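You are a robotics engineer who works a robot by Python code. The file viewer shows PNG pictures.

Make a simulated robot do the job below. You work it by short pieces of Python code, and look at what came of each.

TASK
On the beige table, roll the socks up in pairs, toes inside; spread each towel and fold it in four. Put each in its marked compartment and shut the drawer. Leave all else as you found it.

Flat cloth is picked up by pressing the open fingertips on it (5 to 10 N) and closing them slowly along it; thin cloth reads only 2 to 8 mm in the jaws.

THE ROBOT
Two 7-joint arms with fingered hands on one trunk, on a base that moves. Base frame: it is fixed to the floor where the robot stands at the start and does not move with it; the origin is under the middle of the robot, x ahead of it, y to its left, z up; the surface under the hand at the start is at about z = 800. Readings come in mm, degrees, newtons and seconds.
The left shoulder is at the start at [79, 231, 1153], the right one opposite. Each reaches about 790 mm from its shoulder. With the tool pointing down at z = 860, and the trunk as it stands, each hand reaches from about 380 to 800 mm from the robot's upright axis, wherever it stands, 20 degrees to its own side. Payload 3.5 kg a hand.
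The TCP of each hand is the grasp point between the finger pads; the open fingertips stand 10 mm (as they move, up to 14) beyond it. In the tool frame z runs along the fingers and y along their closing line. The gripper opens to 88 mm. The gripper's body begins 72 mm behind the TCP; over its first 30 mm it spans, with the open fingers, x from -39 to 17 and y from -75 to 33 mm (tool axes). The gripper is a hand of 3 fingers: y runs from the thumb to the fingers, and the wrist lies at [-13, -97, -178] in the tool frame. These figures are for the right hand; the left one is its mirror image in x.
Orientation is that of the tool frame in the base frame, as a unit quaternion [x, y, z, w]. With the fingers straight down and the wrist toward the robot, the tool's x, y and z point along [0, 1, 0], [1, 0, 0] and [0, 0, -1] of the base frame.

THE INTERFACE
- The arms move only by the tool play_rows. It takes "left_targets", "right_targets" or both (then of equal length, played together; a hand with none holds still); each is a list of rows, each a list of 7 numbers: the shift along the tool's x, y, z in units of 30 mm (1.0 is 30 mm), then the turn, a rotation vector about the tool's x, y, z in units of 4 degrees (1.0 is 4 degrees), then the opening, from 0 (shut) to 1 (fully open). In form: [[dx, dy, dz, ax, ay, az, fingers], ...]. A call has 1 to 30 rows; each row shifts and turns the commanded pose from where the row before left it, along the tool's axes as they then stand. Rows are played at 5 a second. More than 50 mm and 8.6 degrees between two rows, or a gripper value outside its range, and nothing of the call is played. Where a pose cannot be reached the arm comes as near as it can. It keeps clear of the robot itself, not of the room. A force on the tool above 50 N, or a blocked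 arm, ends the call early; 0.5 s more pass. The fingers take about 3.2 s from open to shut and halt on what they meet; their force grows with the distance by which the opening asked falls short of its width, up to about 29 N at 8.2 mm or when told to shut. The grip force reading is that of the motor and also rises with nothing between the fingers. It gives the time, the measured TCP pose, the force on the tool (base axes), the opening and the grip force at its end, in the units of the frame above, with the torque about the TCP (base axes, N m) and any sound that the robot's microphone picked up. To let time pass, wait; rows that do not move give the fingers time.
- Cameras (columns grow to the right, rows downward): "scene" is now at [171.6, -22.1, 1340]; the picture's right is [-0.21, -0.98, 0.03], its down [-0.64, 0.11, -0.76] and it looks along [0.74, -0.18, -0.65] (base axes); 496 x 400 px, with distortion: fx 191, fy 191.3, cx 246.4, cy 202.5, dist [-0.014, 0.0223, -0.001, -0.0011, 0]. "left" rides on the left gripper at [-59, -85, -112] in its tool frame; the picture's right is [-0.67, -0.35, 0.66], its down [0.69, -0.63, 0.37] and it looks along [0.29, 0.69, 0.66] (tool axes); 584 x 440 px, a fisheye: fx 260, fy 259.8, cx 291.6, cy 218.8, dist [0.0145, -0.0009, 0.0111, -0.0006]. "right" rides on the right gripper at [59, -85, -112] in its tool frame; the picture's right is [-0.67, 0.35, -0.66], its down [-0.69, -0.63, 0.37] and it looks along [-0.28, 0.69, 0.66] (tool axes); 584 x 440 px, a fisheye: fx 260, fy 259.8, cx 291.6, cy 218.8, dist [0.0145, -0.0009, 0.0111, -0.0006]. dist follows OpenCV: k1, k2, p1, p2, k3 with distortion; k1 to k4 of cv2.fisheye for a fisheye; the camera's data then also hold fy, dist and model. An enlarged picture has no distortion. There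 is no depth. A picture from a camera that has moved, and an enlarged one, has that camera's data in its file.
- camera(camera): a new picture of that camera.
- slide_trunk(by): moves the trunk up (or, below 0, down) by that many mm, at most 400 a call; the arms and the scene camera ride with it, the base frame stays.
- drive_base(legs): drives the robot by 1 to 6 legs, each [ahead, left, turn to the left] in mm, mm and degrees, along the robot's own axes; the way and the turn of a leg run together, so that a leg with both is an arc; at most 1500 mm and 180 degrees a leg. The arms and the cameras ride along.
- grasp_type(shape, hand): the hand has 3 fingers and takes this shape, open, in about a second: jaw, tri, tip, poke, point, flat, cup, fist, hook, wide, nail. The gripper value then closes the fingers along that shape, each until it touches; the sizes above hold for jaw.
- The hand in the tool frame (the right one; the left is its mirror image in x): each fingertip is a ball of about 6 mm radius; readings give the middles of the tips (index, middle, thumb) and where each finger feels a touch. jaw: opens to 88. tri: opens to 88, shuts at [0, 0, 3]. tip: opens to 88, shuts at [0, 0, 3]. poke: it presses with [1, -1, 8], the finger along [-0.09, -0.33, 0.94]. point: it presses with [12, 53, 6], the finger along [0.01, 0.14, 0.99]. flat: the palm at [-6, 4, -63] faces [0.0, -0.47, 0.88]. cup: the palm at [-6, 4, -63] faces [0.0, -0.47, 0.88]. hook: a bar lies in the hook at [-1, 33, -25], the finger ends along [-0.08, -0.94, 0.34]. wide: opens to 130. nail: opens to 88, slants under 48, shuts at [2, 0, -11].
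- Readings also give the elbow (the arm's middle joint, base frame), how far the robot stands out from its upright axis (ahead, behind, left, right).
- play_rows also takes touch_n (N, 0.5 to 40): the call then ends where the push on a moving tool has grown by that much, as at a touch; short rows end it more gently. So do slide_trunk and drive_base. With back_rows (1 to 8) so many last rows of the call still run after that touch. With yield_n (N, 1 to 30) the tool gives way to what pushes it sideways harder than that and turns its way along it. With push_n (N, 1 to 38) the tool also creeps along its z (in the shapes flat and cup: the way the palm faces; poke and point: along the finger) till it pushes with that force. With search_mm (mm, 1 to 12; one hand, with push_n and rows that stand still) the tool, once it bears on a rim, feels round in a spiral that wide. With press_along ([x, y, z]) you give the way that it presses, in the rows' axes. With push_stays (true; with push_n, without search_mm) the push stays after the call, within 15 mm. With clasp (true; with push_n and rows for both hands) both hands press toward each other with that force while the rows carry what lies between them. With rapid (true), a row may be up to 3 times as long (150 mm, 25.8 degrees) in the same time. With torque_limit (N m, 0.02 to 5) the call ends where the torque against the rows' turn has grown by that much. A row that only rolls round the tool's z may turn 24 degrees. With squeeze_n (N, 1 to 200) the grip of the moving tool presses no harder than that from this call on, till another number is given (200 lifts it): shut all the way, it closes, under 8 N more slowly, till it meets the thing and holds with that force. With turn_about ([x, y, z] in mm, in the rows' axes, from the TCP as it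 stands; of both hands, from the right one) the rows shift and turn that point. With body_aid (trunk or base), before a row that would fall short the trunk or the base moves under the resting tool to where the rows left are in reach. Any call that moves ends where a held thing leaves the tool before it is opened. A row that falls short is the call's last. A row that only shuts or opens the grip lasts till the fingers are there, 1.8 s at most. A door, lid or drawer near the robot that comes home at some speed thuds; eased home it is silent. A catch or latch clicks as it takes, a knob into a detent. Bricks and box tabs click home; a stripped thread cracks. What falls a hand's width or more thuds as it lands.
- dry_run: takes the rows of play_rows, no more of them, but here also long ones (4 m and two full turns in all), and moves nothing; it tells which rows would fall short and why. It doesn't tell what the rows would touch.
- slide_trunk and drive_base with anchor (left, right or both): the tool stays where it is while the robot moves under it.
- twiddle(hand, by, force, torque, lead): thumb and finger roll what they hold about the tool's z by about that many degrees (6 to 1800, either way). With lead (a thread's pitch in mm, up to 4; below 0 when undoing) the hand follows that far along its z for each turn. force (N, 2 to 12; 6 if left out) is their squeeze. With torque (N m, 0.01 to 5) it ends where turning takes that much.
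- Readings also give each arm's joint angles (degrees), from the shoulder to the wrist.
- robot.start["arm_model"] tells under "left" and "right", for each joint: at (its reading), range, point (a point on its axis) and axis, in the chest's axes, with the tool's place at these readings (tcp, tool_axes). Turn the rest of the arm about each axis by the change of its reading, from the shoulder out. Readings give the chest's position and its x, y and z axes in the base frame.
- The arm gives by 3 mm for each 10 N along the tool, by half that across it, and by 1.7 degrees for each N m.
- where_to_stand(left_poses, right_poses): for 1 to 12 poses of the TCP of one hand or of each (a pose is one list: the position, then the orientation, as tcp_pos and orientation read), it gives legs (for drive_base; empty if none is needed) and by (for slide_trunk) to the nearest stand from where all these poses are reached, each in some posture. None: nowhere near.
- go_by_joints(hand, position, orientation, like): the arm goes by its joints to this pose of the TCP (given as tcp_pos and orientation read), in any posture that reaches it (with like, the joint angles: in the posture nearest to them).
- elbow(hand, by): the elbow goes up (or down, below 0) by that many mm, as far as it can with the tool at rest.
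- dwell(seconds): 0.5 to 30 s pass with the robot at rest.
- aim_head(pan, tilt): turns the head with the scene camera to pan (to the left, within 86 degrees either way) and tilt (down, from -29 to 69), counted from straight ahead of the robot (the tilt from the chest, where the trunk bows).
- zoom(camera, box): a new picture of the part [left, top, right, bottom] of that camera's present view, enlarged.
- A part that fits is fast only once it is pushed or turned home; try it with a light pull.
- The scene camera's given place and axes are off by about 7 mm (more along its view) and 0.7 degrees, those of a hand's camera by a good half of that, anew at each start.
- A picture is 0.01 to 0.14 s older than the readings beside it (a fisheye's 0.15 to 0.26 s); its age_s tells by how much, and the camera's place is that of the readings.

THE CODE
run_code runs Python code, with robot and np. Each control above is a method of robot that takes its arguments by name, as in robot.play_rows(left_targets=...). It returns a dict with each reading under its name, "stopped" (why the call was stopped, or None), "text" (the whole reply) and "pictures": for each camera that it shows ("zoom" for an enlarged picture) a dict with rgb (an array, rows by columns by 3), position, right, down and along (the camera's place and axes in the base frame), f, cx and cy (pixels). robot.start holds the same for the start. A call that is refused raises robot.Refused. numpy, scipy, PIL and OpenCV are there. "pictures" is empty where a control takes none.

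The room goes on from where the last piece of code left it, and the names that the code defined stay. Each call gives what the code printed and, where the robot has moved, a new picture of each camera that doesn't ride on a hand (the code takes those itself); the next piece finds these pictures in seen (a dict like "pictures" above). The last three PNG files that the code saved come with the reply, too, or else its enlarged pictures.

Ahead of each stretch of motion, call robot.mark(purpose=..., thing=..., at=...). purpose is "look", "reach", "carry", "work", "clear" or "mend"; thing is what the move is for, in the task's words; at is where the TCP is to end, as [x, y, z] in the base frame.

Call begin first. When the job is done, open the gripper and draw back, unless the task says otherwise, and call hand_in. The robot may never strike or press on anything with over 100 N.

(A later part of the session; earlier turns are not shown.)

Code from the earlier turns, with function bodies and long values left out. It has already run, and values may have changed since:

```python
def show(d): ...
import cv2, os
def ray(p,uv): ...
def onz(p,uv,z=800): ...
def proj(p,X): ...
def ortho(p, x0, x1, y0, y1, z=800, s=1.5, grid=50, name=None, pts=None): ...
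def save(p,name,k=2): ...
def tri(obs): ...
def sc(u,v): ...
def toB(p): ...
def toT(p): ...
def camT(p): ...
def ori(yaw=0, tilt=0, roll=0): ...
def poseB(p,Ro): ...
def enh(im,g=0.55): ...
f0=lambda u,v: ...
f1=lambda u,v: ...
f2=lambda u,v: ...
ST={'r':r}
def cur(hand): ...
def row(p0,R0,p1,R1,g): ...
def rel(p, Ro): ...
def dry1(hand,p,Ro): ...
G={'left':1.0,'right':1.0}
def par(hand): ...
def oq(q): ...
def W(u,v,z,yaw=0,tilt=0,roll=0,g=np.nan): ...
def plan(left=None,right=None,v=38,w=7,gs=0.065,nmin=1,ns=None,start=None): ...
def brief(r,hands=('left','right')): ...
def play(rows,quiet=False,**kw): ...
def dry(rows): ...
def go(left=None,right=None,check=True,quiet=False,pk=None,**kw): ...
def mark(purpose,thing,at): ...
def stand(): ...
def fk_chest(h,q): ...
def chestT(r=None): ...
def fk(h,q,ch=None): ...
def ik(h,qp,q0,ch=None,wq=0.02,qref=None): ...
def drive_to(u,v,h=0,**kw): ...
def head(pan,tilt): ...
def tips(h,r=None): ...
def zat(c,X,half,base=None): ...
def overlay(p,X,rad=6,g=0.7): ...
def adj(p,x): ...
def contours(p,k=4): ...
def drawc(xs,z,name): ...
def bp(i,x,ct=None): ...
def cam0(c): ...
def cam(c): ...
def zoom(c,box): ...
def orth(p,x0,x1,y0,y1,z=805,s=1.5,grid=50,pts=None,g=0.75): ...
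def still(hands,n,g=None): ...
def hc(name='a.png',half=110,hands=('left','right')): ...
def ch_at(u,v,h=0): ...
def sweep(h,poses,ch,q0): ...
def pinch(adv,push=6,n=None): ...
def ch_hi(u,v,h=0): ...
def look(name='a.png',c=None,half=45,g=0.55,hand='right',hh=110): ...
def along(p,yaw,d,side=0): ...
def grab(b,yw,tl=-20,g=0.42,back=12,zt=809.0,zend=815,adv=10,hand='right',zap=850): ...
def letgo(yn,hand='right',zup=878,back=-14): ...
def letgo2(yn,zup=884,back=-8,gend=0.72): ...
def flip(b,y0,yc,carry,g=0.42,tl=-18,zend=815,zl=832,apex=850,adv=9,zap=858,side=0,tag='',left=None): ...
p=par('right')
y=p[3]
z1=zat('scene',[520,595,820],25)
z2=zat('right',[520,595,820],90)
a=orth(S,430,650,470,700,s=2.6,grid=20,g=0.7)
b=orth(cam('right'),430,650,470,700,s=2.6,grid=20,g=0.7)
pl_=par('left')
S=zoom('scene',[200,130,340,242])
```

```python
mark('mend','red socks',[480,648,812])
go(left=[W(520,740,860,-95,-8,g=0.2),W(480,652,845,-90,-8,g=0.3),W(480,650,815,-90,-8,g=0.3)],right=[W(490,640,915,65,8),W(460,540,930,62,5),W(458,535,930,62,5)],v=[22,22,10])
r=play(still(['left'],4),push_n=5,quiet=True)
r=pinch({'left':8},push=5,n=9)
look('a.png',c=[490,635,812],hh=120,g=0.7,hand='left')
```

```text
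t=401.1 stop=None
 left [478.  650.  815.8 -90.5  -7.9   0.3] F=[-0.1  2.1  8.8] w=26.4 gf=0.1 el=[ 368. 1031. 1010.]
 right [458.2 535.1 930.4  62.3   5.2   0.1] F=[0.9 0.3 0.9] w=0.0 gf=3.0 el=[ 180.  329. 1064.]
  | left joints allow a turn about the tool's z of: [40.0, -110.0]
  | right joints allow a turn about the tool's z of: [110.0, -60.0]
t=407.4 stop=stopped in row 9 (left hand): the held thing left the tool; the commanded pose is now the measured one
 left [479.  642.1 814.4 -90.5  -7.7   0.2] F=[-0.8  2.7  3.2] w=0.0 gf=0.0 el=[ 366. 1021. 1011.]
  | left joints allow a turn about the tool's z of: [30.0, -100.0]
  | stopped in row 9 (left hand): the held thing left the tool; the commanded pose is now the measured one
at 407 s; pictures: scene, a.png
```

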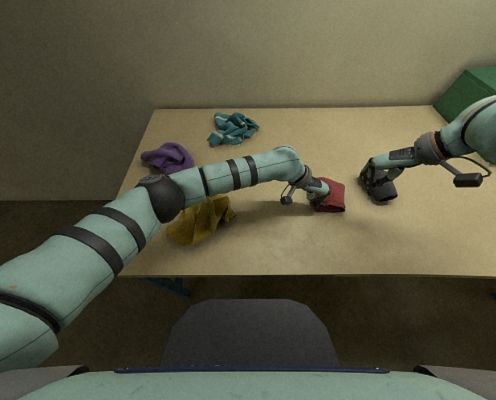

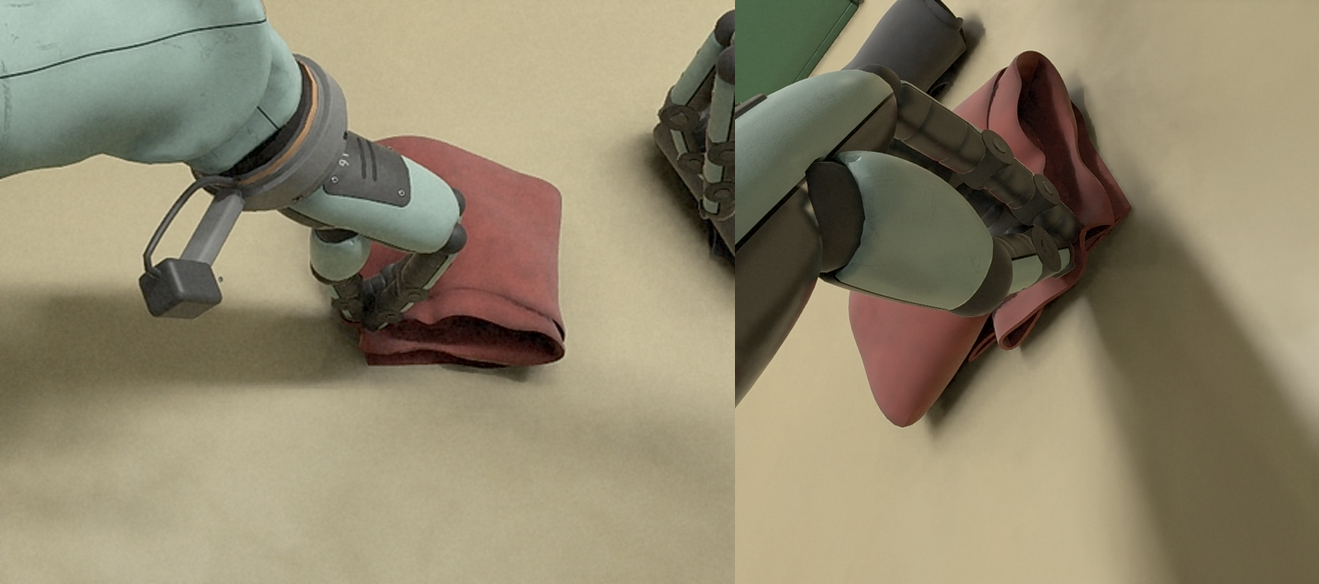

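```python
G['left']=0.0
go(left=[W(481,640,818,-90,-14,g=0),W(484,631,817,-90,-18,g=0),W(484,631,814,-90,-18,g=0)],v=4)
r=play(still(['left'],4),push_n=7)
print(tips('left'))
look('a.png',c=[490,635,812],hh=120,g=0.7,hand='left')
```

```text
t=408.8 stop=None
 left [484.  631.2 813.9 -90.1 -17.9   0. ] F=[-0.9  1.8  5.4] w=0.0 gf=29.5 el=[ 353. 1029.  983.]
  | left joints allow a turn about the tool's z of: [30.0, -10.0]
t=409.8 stop=None
 left [484.2 630.9 813.5 -90.1 -17.8   0. ] F=[-1.1  1.7  6.4] w=0.0 gf=29.1 el=[ 353. 1028.  983.]
  | left_mean force: [-0.82, 1.6, 6.28]
  | right_mean force: [0.58, 0.17, 0.79]
  | left joints allow a turn about the tool's z of: [30.0, -10.0]
[[478.1 631.5 811.3]
 [492.7 632.4 811. ]
 [485.5 625.1 814.3]]
at 410 s; pictures: scene, a.png
```

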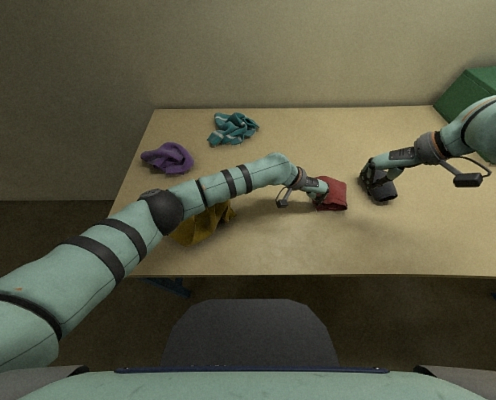

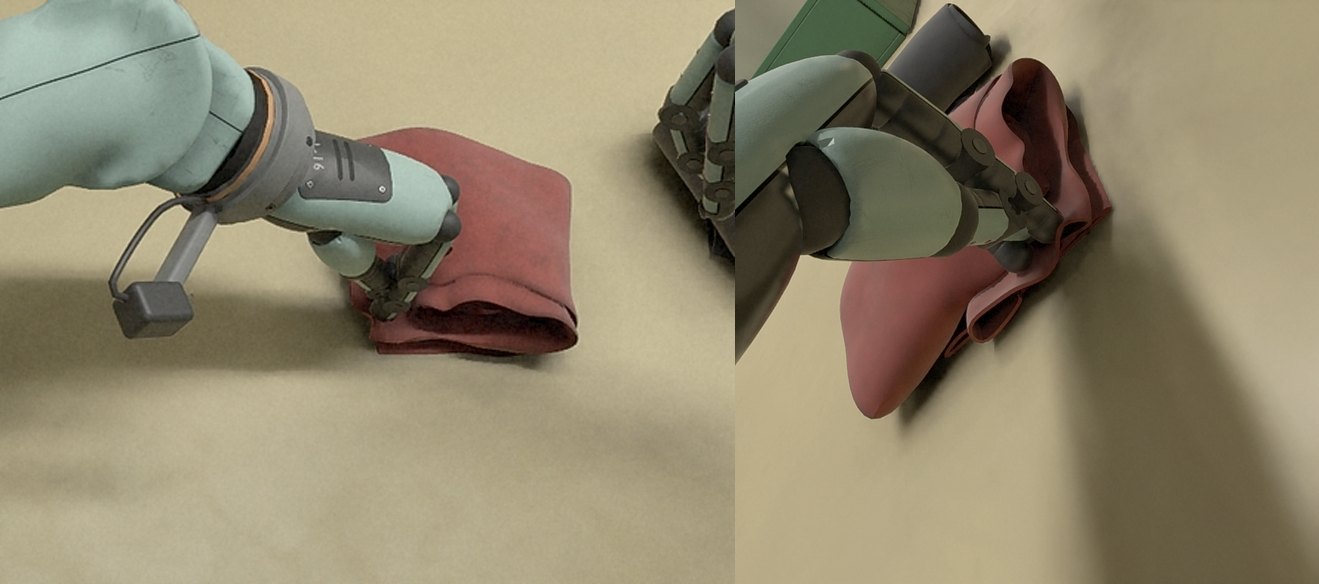

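```python
go(left=[W(505,715,813,-94,-17),W(570,845,813,-105,-14)],v=12,pk=dict(push_n=6,push_stays=True))
S=zoom('scene',[200,130,340,242])
save(orth(S,430,700,620,960,s=2.6,grid=20,g=0.7),'c.png',1)
```

```text
t=414.2 stop=None
 left [ 568.8  841.3  810.8 -104.7  -14.5    0.1] F=[-2.  -1.9 14.9] w=0.0 gf=29.3 el=[ 367. 1113.  999.]
  | left_still pressing with: 6
  | left joints allow a turn about the tool's z of: [20.0, -170.0]
at 414 s; pictures: scene, c.png
```

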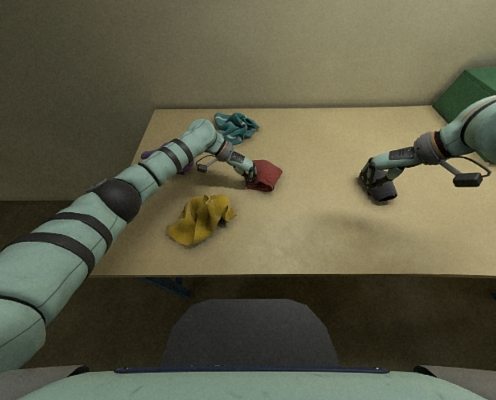

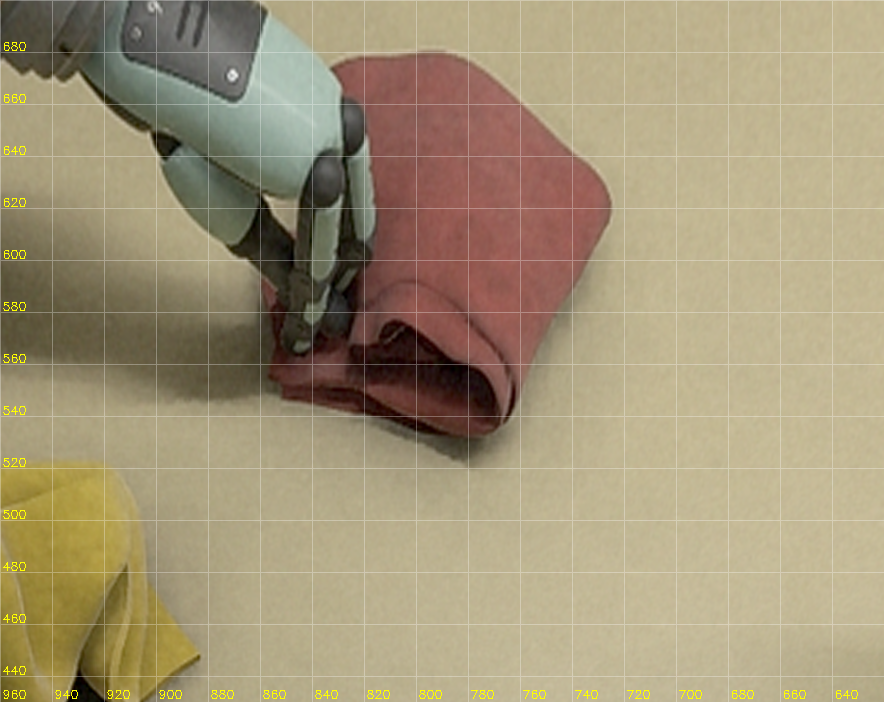

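```python
mark('mend','red socks',[520,640,817])
rows=plan(right=[W(590,760,900,72,0,g=0),W(618,842,862,78,0),W(618,846,818,78,0),W(600,800,817,76,4),W(580,730,816.5,72,8)],v=[36,20,9,9,11])
print(dry(rows))
```

```text
(True, 'every row is in reach')
at 414 s; pictures: scene
```

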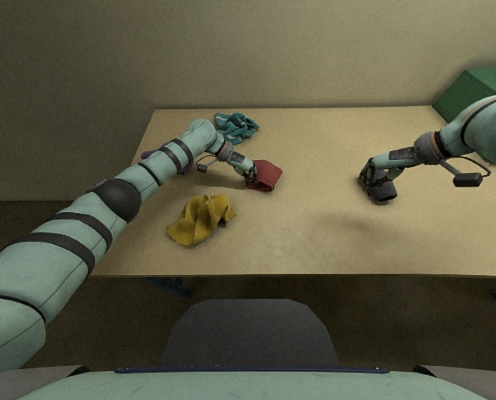

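```python
go(right=[W(590,760,900,72,0,g=0),W(616,842,862,78,0),W(616,846,819,78,0)],v=[36,20,9])
look('a.png',c=[600,820,812],hh=120,g=0.7)
go(right=[W(596,800,817,76,4),W(574,735,816.5,72,8)],v=11)
look('b.png',c=[570,720,812],hh=130,g=0.7,half=55)
```

```text
t=418.3 stop=None
 right [616.8 846.8 818.   77.8   0.3  -0.1] F=[ 0.7 -1.1  0.6] w=0.0 gf=28.9 el=[363. 595. 995.]
  | left_still pressing with: 6
  | right joints allow a turn about the tool's z of: [100.0, -20.0]
t=422.0 stop=None
 right [573.9 734.9 816.3  72.4   7.8  -0.1] F=[ 1.1 -0.2  2. ] w=0.0 gf=28.7 el=[330. 494. 983.]
  | left_still pressing with: 6
  | right joints allow a turn about the tool's z of: [160.0, -60.0]
at 422 s; pictures: scene, a.png, b.png
```

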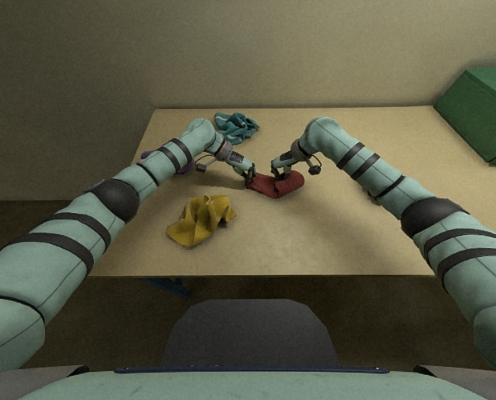

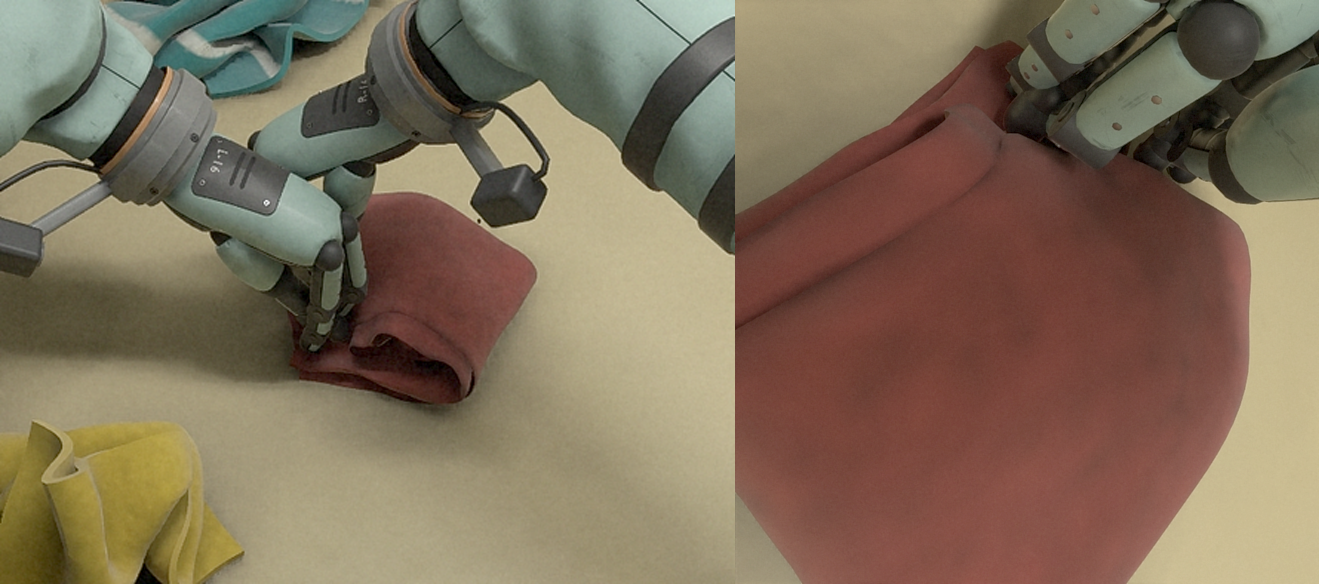

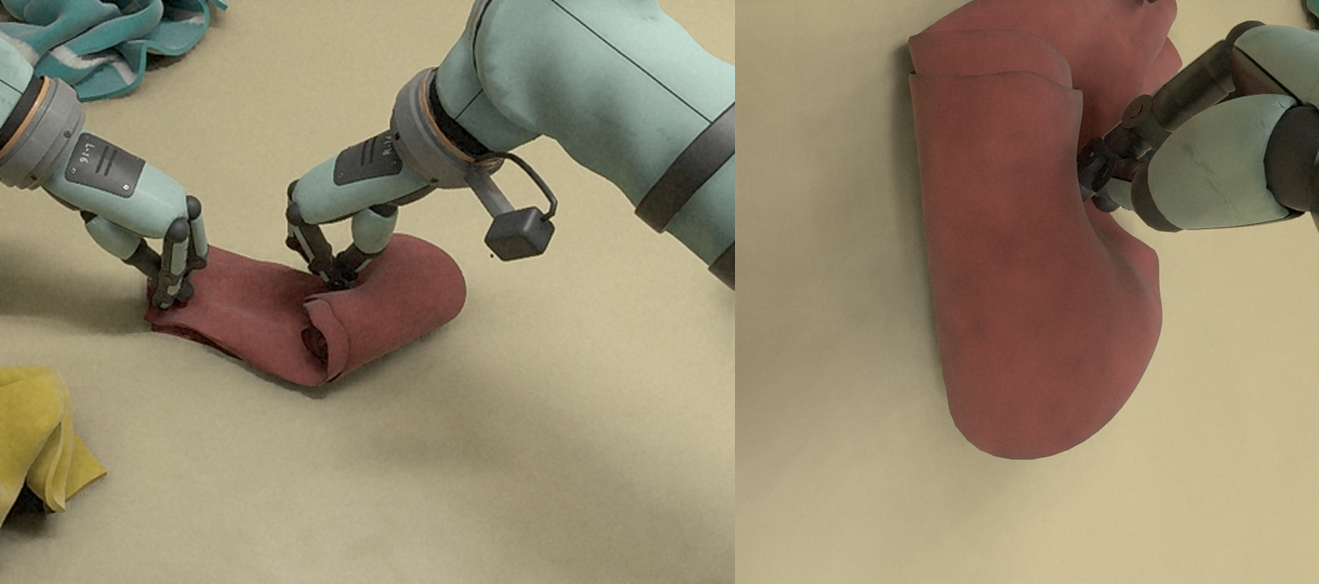

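```python
S=zoom('scene',[215,140,345,244])
save(orth(S,430,700,600,920,s=2.8,grid=20,g=0.7,pts=tips('right')),'c.png',1)
```

```text
at 425 s; pictures: c.png
```

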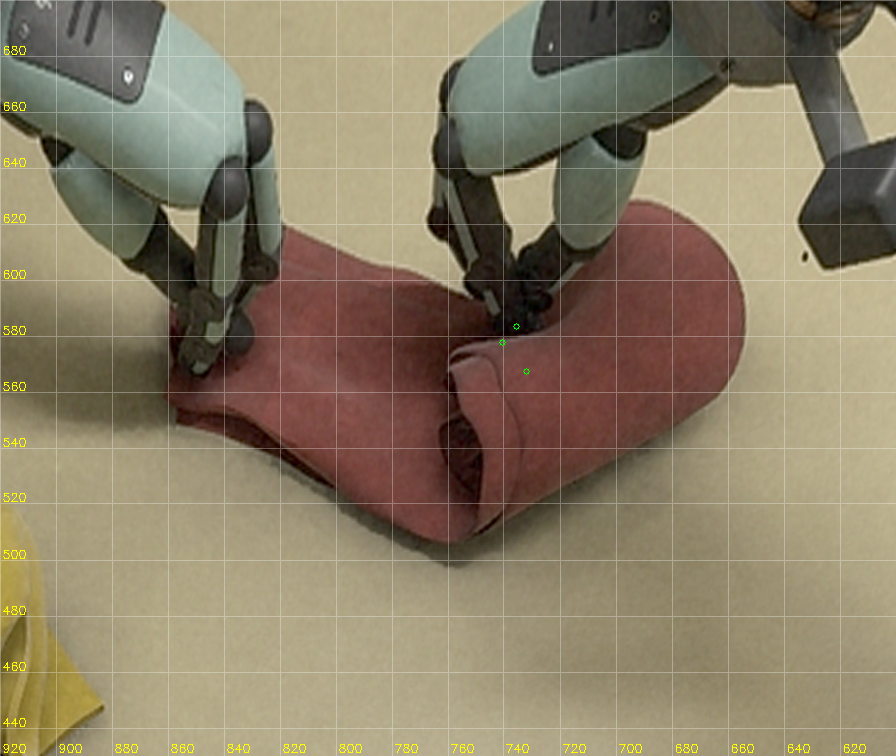

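```python
p=par('right')
go(right=[W(*along(p,50,10),835,70,5),W(560,715,885,60,-12),W(535,690,890,55,-20)],v=[8,16,16])
r=robot.grasp_type(shape='flat',hand='right');ST['r']=r;G['right']=1.0
print(r['right_fingertips'],r['right_width']);brief(r,('right',))
look('a.png',c=[550,700,850],hh=160,g=0.7,half=60)
S=zoom('scene',[215,140,345,244])
save(orth(S,430,700,600,920,s=2.8,grid=20,g=0.7),'c.png',1)
```

```text
t=429.0 stop=None
 right [535.7 690.1 890.   55.  -19.9   0.3] F=[ 0.9 -1.8  0.8] w=0.0 gf=3.2 el=[224. 409. 946.]
  | left_still pressing with: 6
  | right joints allow a turn about the tool's z of: [130.0, -240.0]
[[13.6, 75.7, -15.4], [-10.8, 82.6, -8.5], [35.7, 44.2, -36.9]] 0.0
t=430.0 stop=None
 right [535.4 690.  890.1  55.  -19.9   0.3] F=[ 0.7 -1.7  0.9] w=0.0 gf=0.0 el=[224. 409. 946.]
  | left_still pressing with: 6
at 430 s; pictures: scene, a.png, c.png
```

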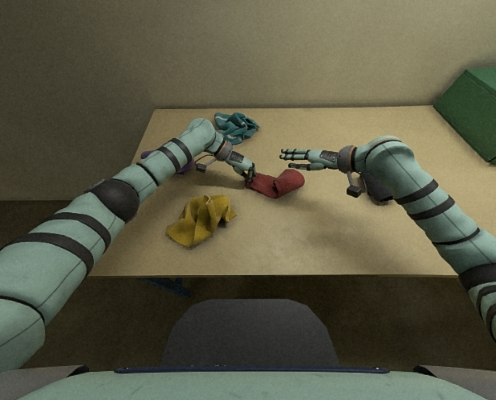

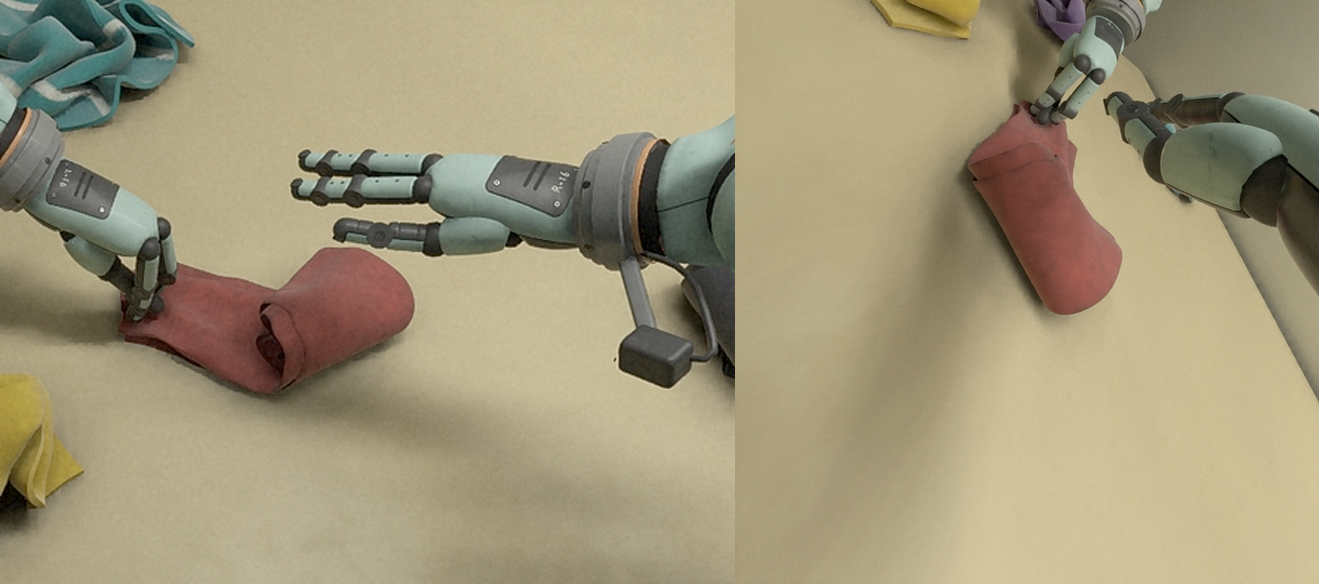

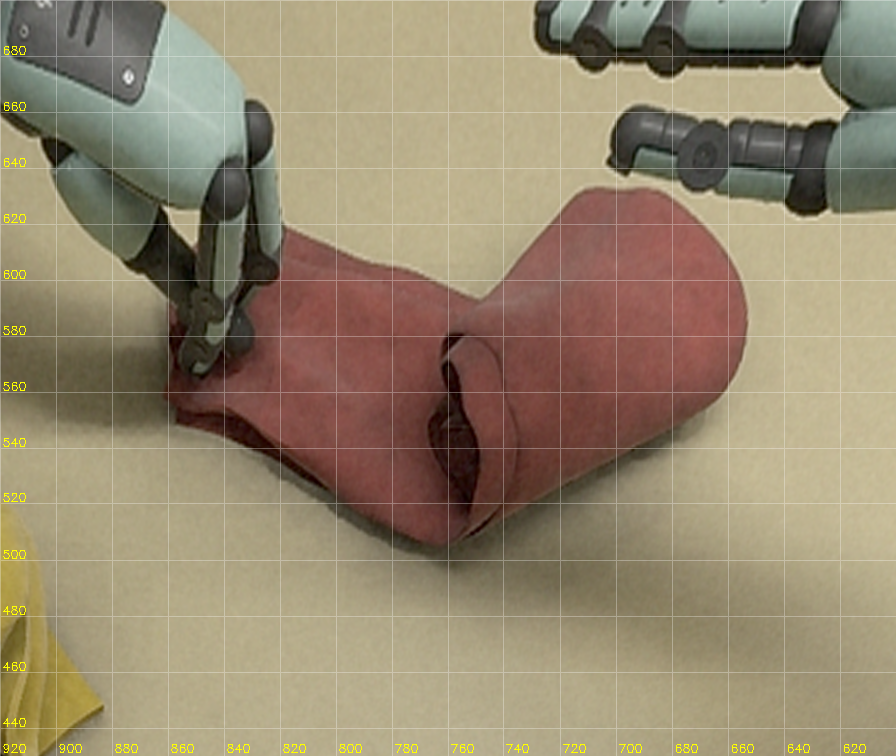

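```python
mark('work','red socks',[590,830,780])
def flatpose(c,yaw,zund,f=62,tl=-26,side=-3):
    # TCP for which the fingers' underside, f mm ahead of the TCP, lies over c at height zund
    t=np.radians(-tl); h=79*np.sin(t)+12*np.cos(t)-6.5
    return W(*along(c,yaw,-f,side),zund-h,yaw,tl,g=1)
c=np.array([558,712.])
go(left=[W(565,860,860,-100,-12),W(500,1030,960,-35,0,g=0.4)],right=[flatpose(c,60,880),flatpose(c,62,855)],v=[16,30])
go(right=[flatpose(c,62,829)],v=6)
print(tips('right'))
look('a.png',c=[560,715,825],hh=160,g=0.7,half=55)
```

```text
t=434.8 stop=None
 left [ 499.4 1030.3  958.6  -35.2   -0.     0.1] F=[1.8 1.7 0.7] w=34.5 gf=0.0 el=[ 266. 1337. 1133.]
 right [531.8 656.2 815.7  61.8 -26.2   0.1] F=[ 0.6 -2.3  1.7] w=0.0 gf=0.1 el=[188. 423. 912.]
  | left joints allow a turn about the tool's z of: [100.0, -80.0]
  | right joints allow a turn about the tool's z of: [130.0, -210.0]
t=436.0 stop=None
 right [531.2 656.  789.8  61.8 -25.8  -0. ] F=[ 0.4 -1.7  0.9] w=0.0 gf=0.0 el=[184. 431. 903.]
  | right joints allow a turn about the tool's z of: [120.0, -210.0]
[[554.  716.7 841.7]
 [573.7 716.  842.9]
 [513.7 695.2 846.7]]
at 436 s; pictures: scene, a.png
```

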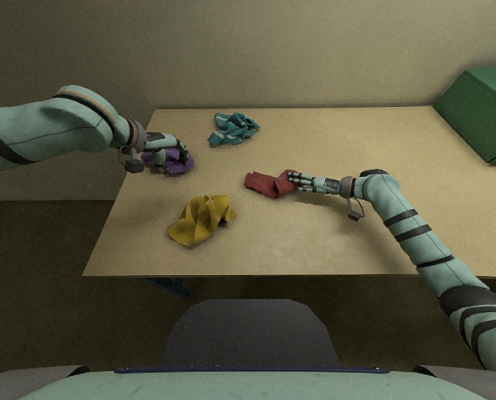

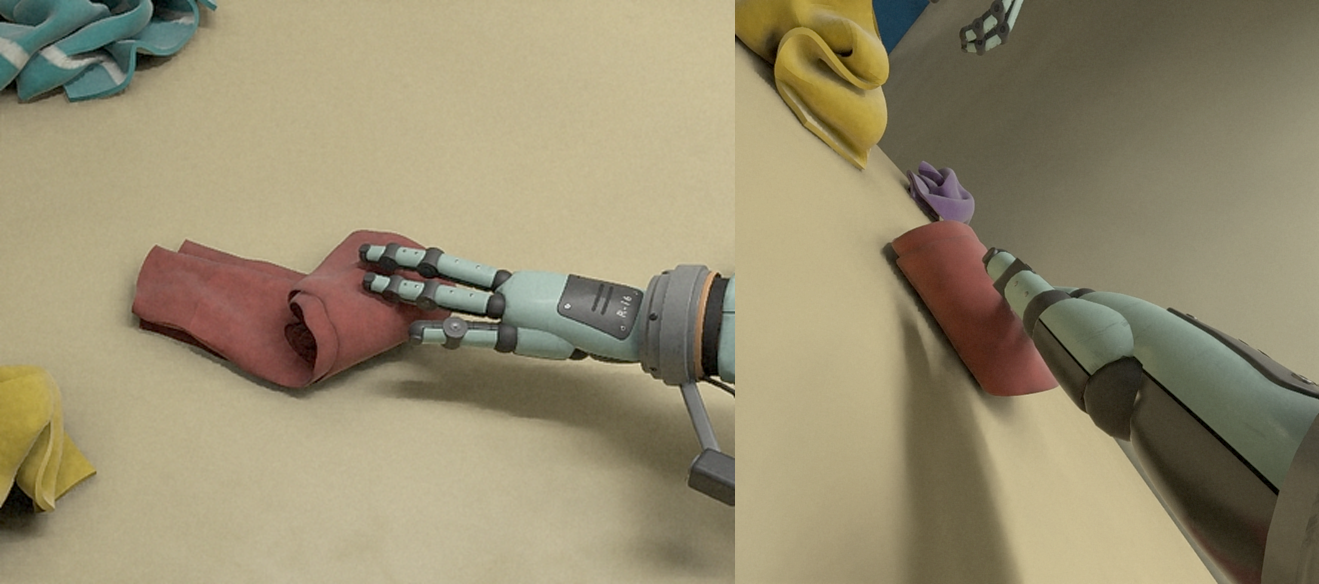

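```python
print(ST['r']['right_fingertips'])
p=par('right')
go(right=[W(*along(p,66,2),p[2]-10,62,-26),W(*along(p,68,65),p[2]-13,64,-26)],v=[4,8])
print(tips('right'))
look('a.png',c=[570,745,825],hh=160,g=0.7,half=55)
```

```text
[[8.6, 80.4, -18.9], [-9.1, 88.8, -16.1], [33.9, 48.4, -39.9]]
t=438.8 stop=None
 right [555.4 716.8 777.2  64.3 -26.1  -0.1] F=[ 1.4 -1.8  0.4] w=80.5 gf=0.0 el=[220. 470. 895.]
  | right joints allow a turn about the tool's z of: [100.0, -210.0]
[[574.  778.1 831.9]
 [595.  778.4 830.7]
 [536.  754.9 834.3]]
at 439 s; pictures: scene, a.png
```

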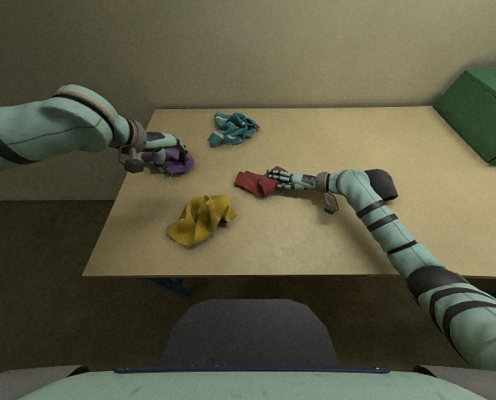

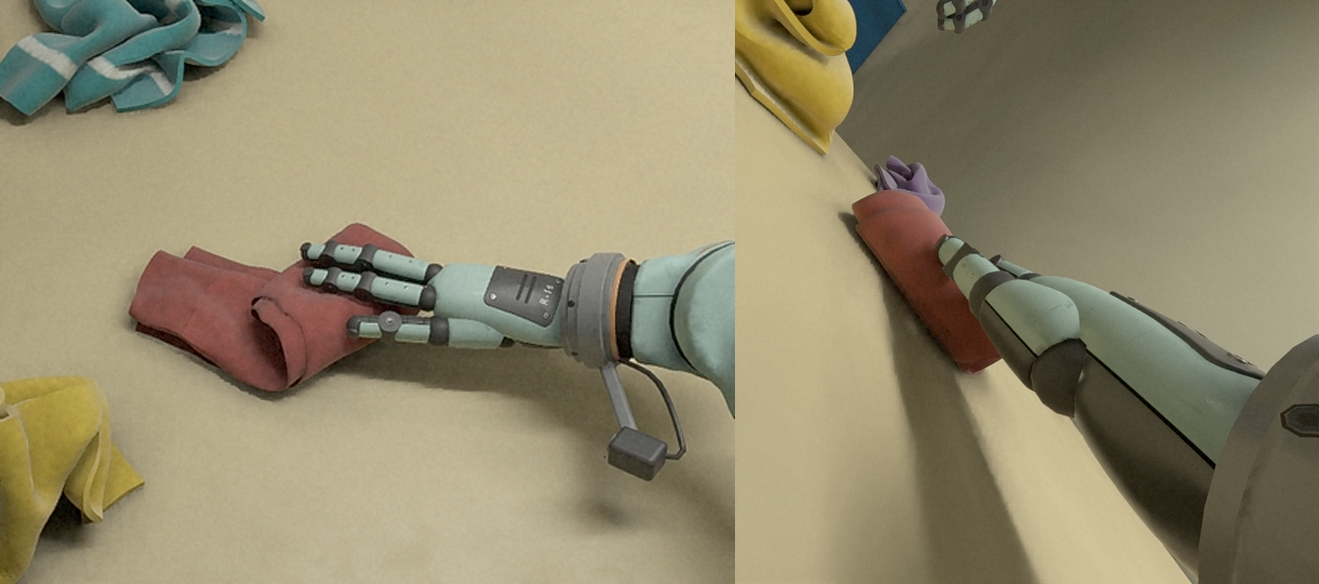

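```python
p=par('right')
go(right=[W(*along(p,64,0),p[2]+35,64,-26),W(560,730,885,45,-14)],v=[10,18])
r=robot.grasp_type(shape='jaw',hand='right');ST['r']=r;G['right']=1.0
look('a.png',c=[570,755,820],hh=120,g=0.7)
S=zoom('scene',[200,135,330,239])
save(orth(S,450,720,630,950,s=2.8,grid=20,g=0.7),'c.png',1)
```

```text
t=441.1 stop=None
 right [560.7 729.8 885.3  45.1 -14.2  -0.3] F=[ 0.6 -0.9  0.7] w=0.0 gf=0.0 el=[263. 446. 943.]
  | right joints allow a turn about the tool's z of: [110.0, -250.0]
at 442 s; pictures: scene, a.png, c.png
```

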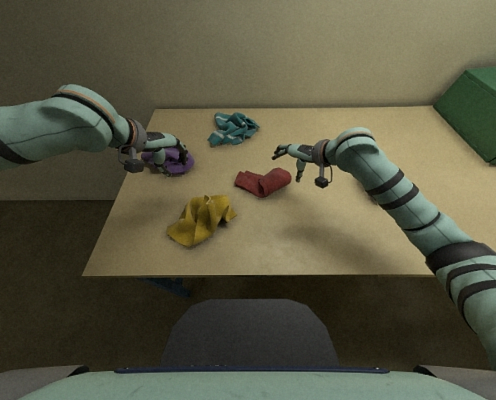

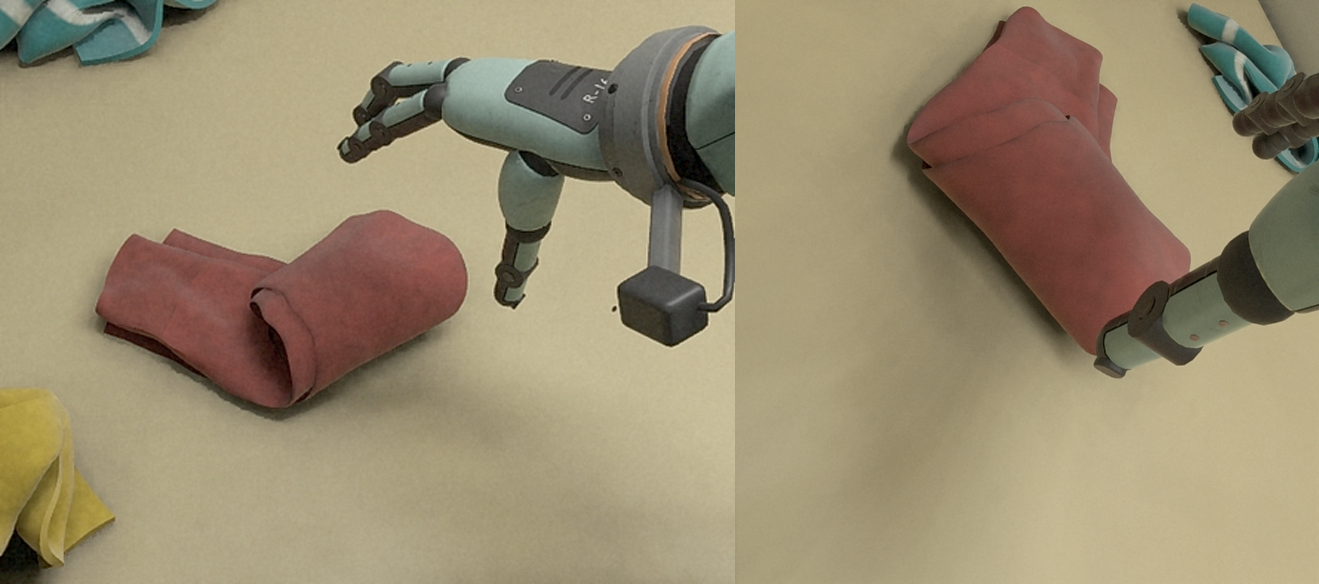

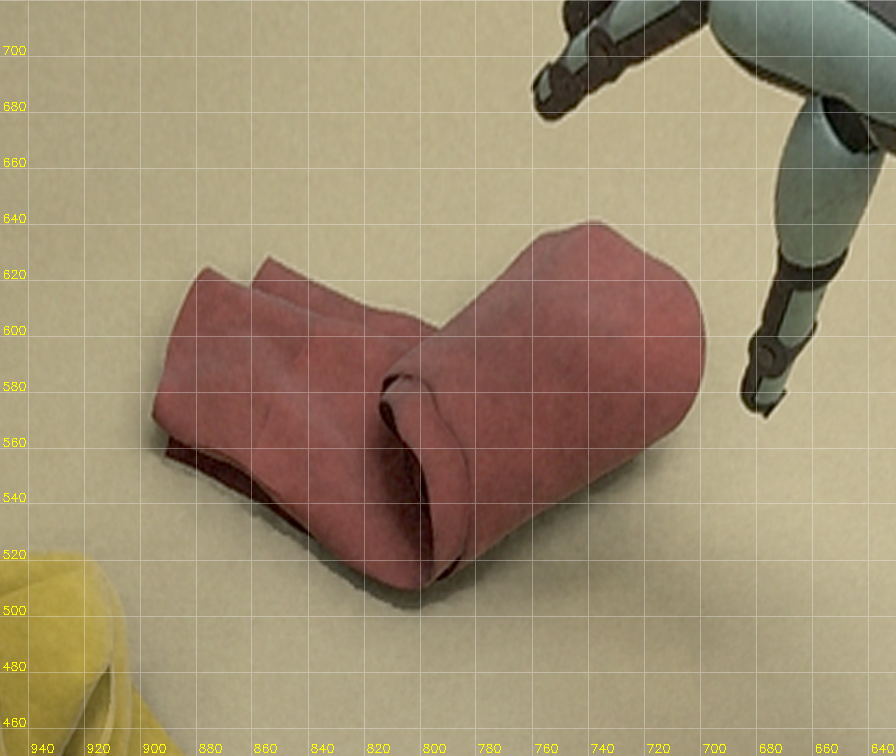

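```python
mark('work','red socks',[612,826,836])
r=grab([539,750],36,tl=-17,g=0.54,back=12,zend=815.5,adv=13,zap=866)
look('a.png',c=[565,765,815],hh=120,g=0.7)
if r['right_grasp_force']>20:
    p0=par('right')
    go(right=[W(*along(p0,44,6),837,38,4),W(*along(p0,50,42),860,46,36),W(*along(p0,54,84),837,56,62)],v=9,w=6.5)
    look('b.png',c=[595,815,818],hh=120,g=0.7)
```

```text
t=448.5 stop=None
 right [562.  766.2 818.1  35.9 -16.7  -0.1] F=[ 0.8 -2.3  5. ] w=14.5 gf=28.8 el=[240. 487. 897.]
  | left_mean force: [1.95, 1.18, 1.11]
  | right_mean force: [-0.23, -2.0, 5.07]
  | right joints allow a turn about the tool's z of: [70.0, -260.0]
NOT PLAYED right hand would fall short: row 11, 12, 13, 14 (row 11: the arm is stretched; short by 9.0 mm and 5.0 degrees; no clear posture reaches the last pose from here; it does with the base 100.0 mm ahead and 0.0 to the left and the trunk moved by -150.0; with body_aid the robot looks for a place from which the rows are in reach)
Traceback (most recent call last):
  File "code107", line 7, in <module>
    go(right=[W(*along(p0,44,6),837,38,4),W(*along(p0,50,42),860,46,36),W(*along(p0,54,84),837,56,62)],v=9,w=6.5)
    ~~^^^^^^^^^^^^^^^^^^^^^^^^^^^^^^^^^^^^^^^^^^^^^^^^^^^^^^^^^^^^^^^^^^^^^^^^^^^^^^^^^^^^^^^^^^^^^^^^^^^^^^^^^^^
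  File "code14", line 78, in go
    if not ok: print('NOT PLAYED',t); raise RuntimeError('unreachable')
                                      ^^^^^^^^^^^^^^^^^^^^^^^^^^^^^^^^^
RuntimeError: unreachable
at 449 s; pictures: scene, a.png
```

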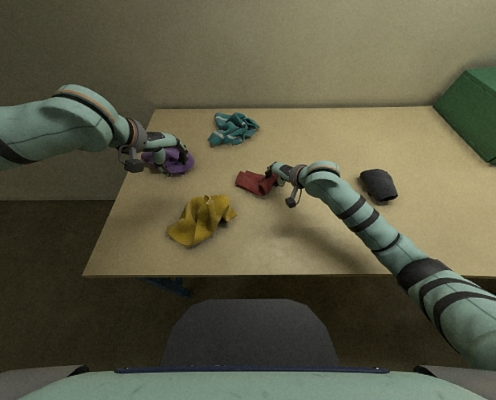

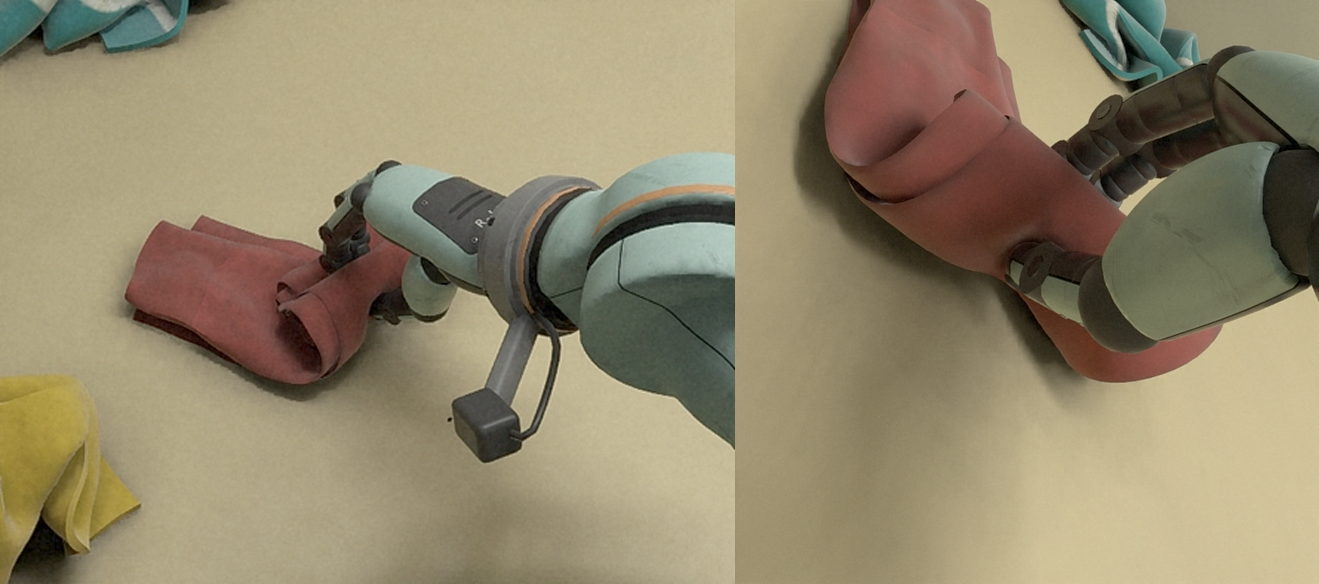

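```python
mark('work','red socks',[450,570,837])
p0=np.array([400,500.])
go(right=[W(552,748,822,36,-15),W(*p0,822,36,-12)],v=[8,22])
go(right=[W(*along(p0,44,6),838,38,6),W(*along(p0,50,42),860,46,36),W(*along(p0,54,84),837,56,62)],v=9,w=6.5)
look('b.png',c=[435,555,818],hh=120,g=0.7)
```

```text
t=452.6 stop=None
 right [399.1 501.  819.5  35.9 -12.7   0.2] F=[0.3 0.5 8.1] w=9.9 gf=29.1 el=[  30.  324. 1033.]
  | right joints allow a turn about the tool's z of: [140.0, -240.0]
t=456.5 stop=None
 right [449.1 567.6 833.6  56.1  62.4   0.1] F=[1.6 1.9 1.7] w=6.4 gf=29.2 el=[ 335.  441. 1063.]
  | right joints allow a turn about the tool's z of: [120.0, -50.0]
at 457 s; pictures: scene, b.png
```

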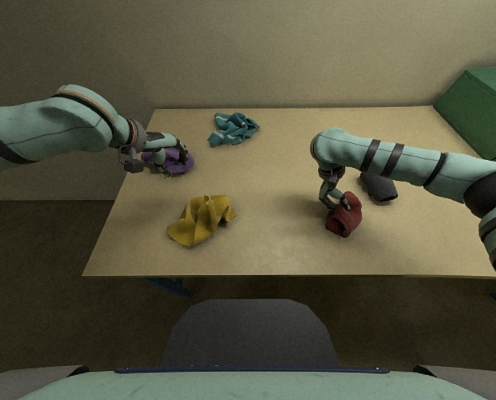

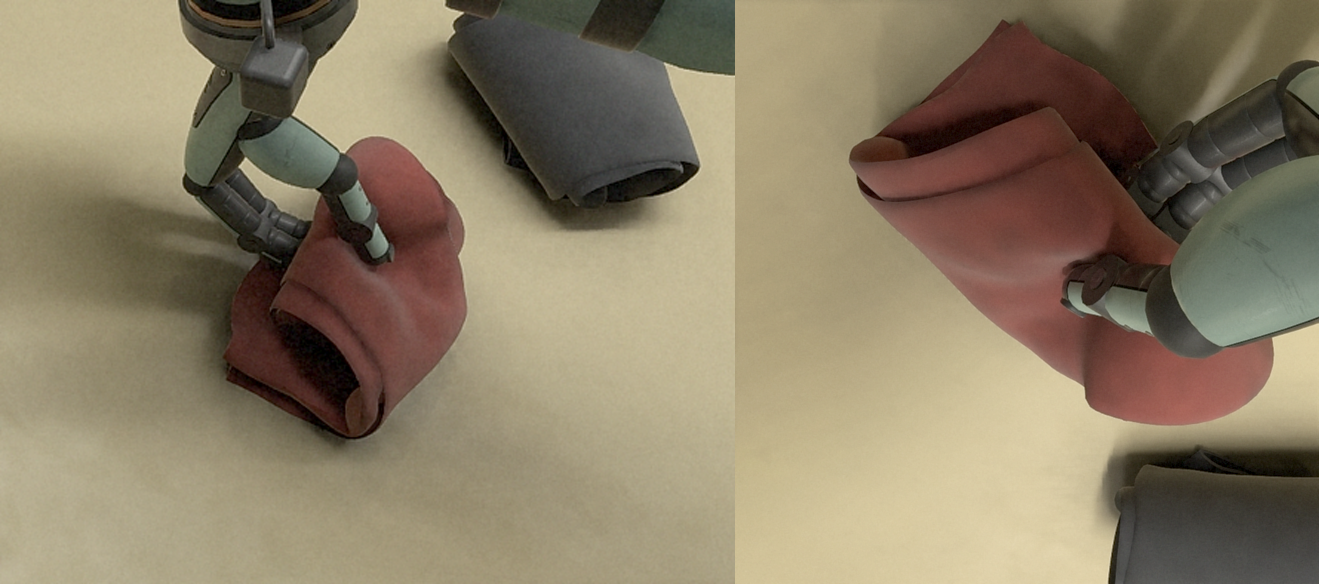

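```python
p=par('right')
go(right=[W(*along(p,56,-7,8),831,58,64)],v=5)
mark('clear','red socks',[470,640,900])
p=par('right');y=p[3]
go(right=[W(*along(p,y,1),838,y,61,g=0.3),W(*along(p,y,20),848,y,56,g=0.38),W(*along(p,y,44),874,y,44,g=0.45),W(470,650,915,50,0,g=0.5)],v=11,w=6.5)
z1=zat('scene',[435,555,820],25); z2=zat('right',[435,555,820],90)
save(np.hstack([cv2.resize(enh(z1['rgb'],.55),(735,584)),enh(z2['rgb'],.6)]),'b.png',1)
S=zoom('scene',[285,155,415,259])
save(orth(S,350,640,350,680,s=2.6,grid=20,g=0.7),'c.png',1)
```

```text
t=457.4 stop=None
 right [438.  566.9 830.8  57.7  64.    0. ] F=[0.3 2.8 2.6] w=6.4 gf=28.6 el=[ 334.  440. 1063.]
  | right joints allow a turn about the tool's z of: [120.0, -50.0]
t=461.4 stop=None
 right [470.3 649.4 915.8  50.2   0.    0.1] F=[-0.4 -1.6  1.2] w=42.9 gf=0.0 el=[ 226.  370. 1005.]
  | right joints allow a turn about the tool's z of: [90.0, -100.0]
at 461 s; pictures: scene, b.png, c.png
```

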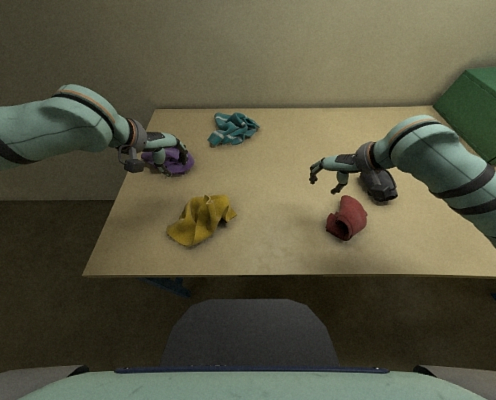

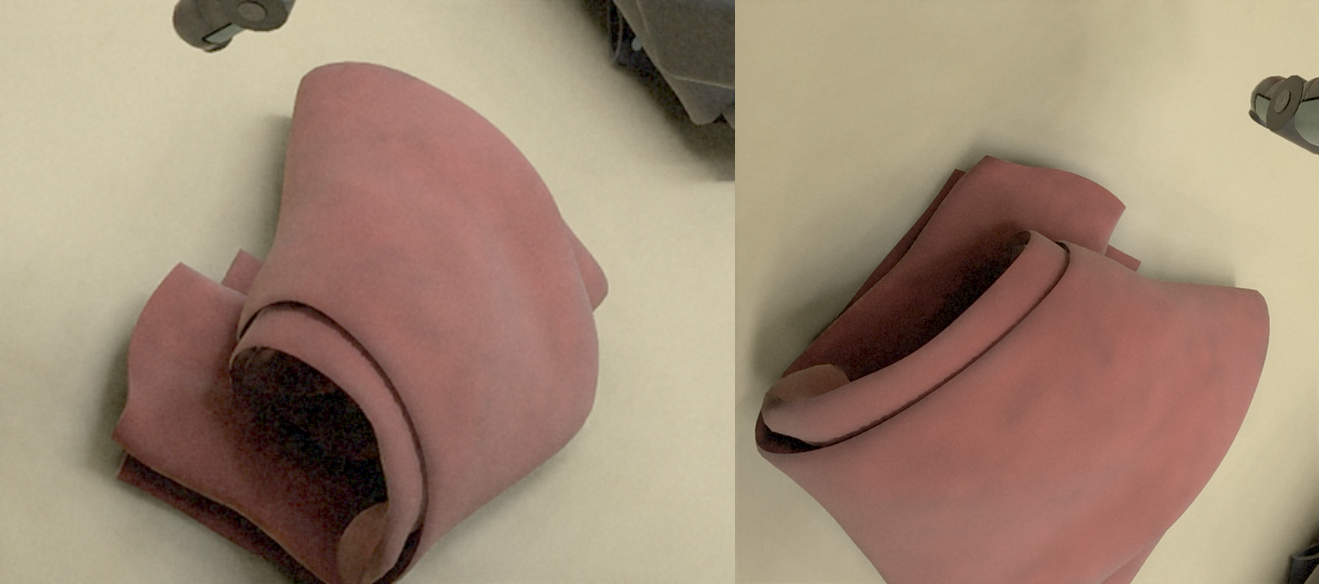

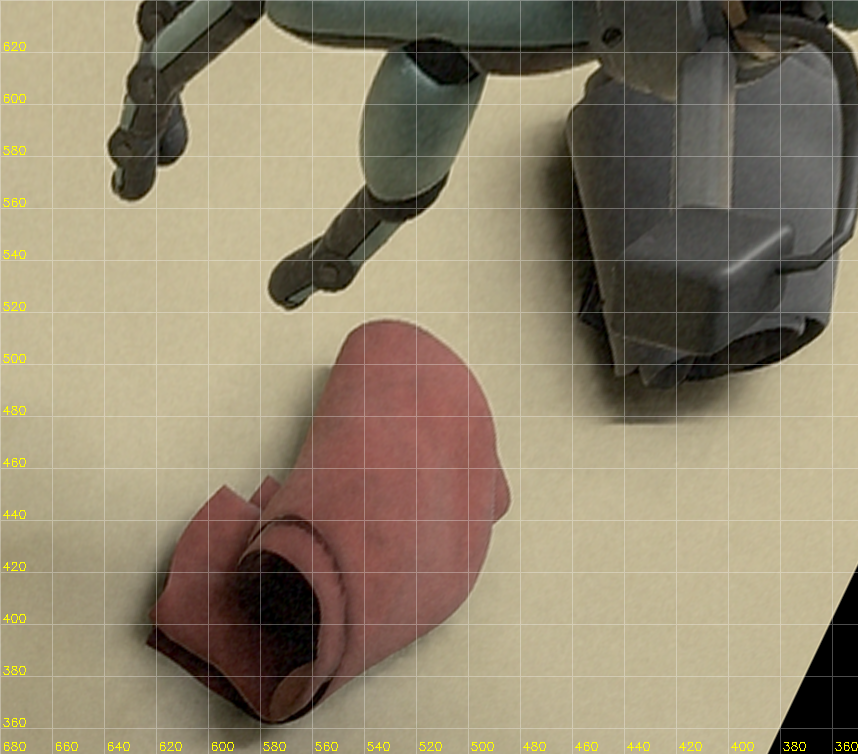

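```python
z1=zat('scene',[440,985,820],42); save(enh(z1['rgb'],.7),'a.png',2.2)
pl=cam('left'); save(enh(pl['rgb'],.7),'b.png',1.5)
z=zat('right',[440,985,820],50); save(enh(z['rgb'],.7),'c.png',1.4)
```

```text
at 461 s; pictures: a.png, b.png, c.png
```

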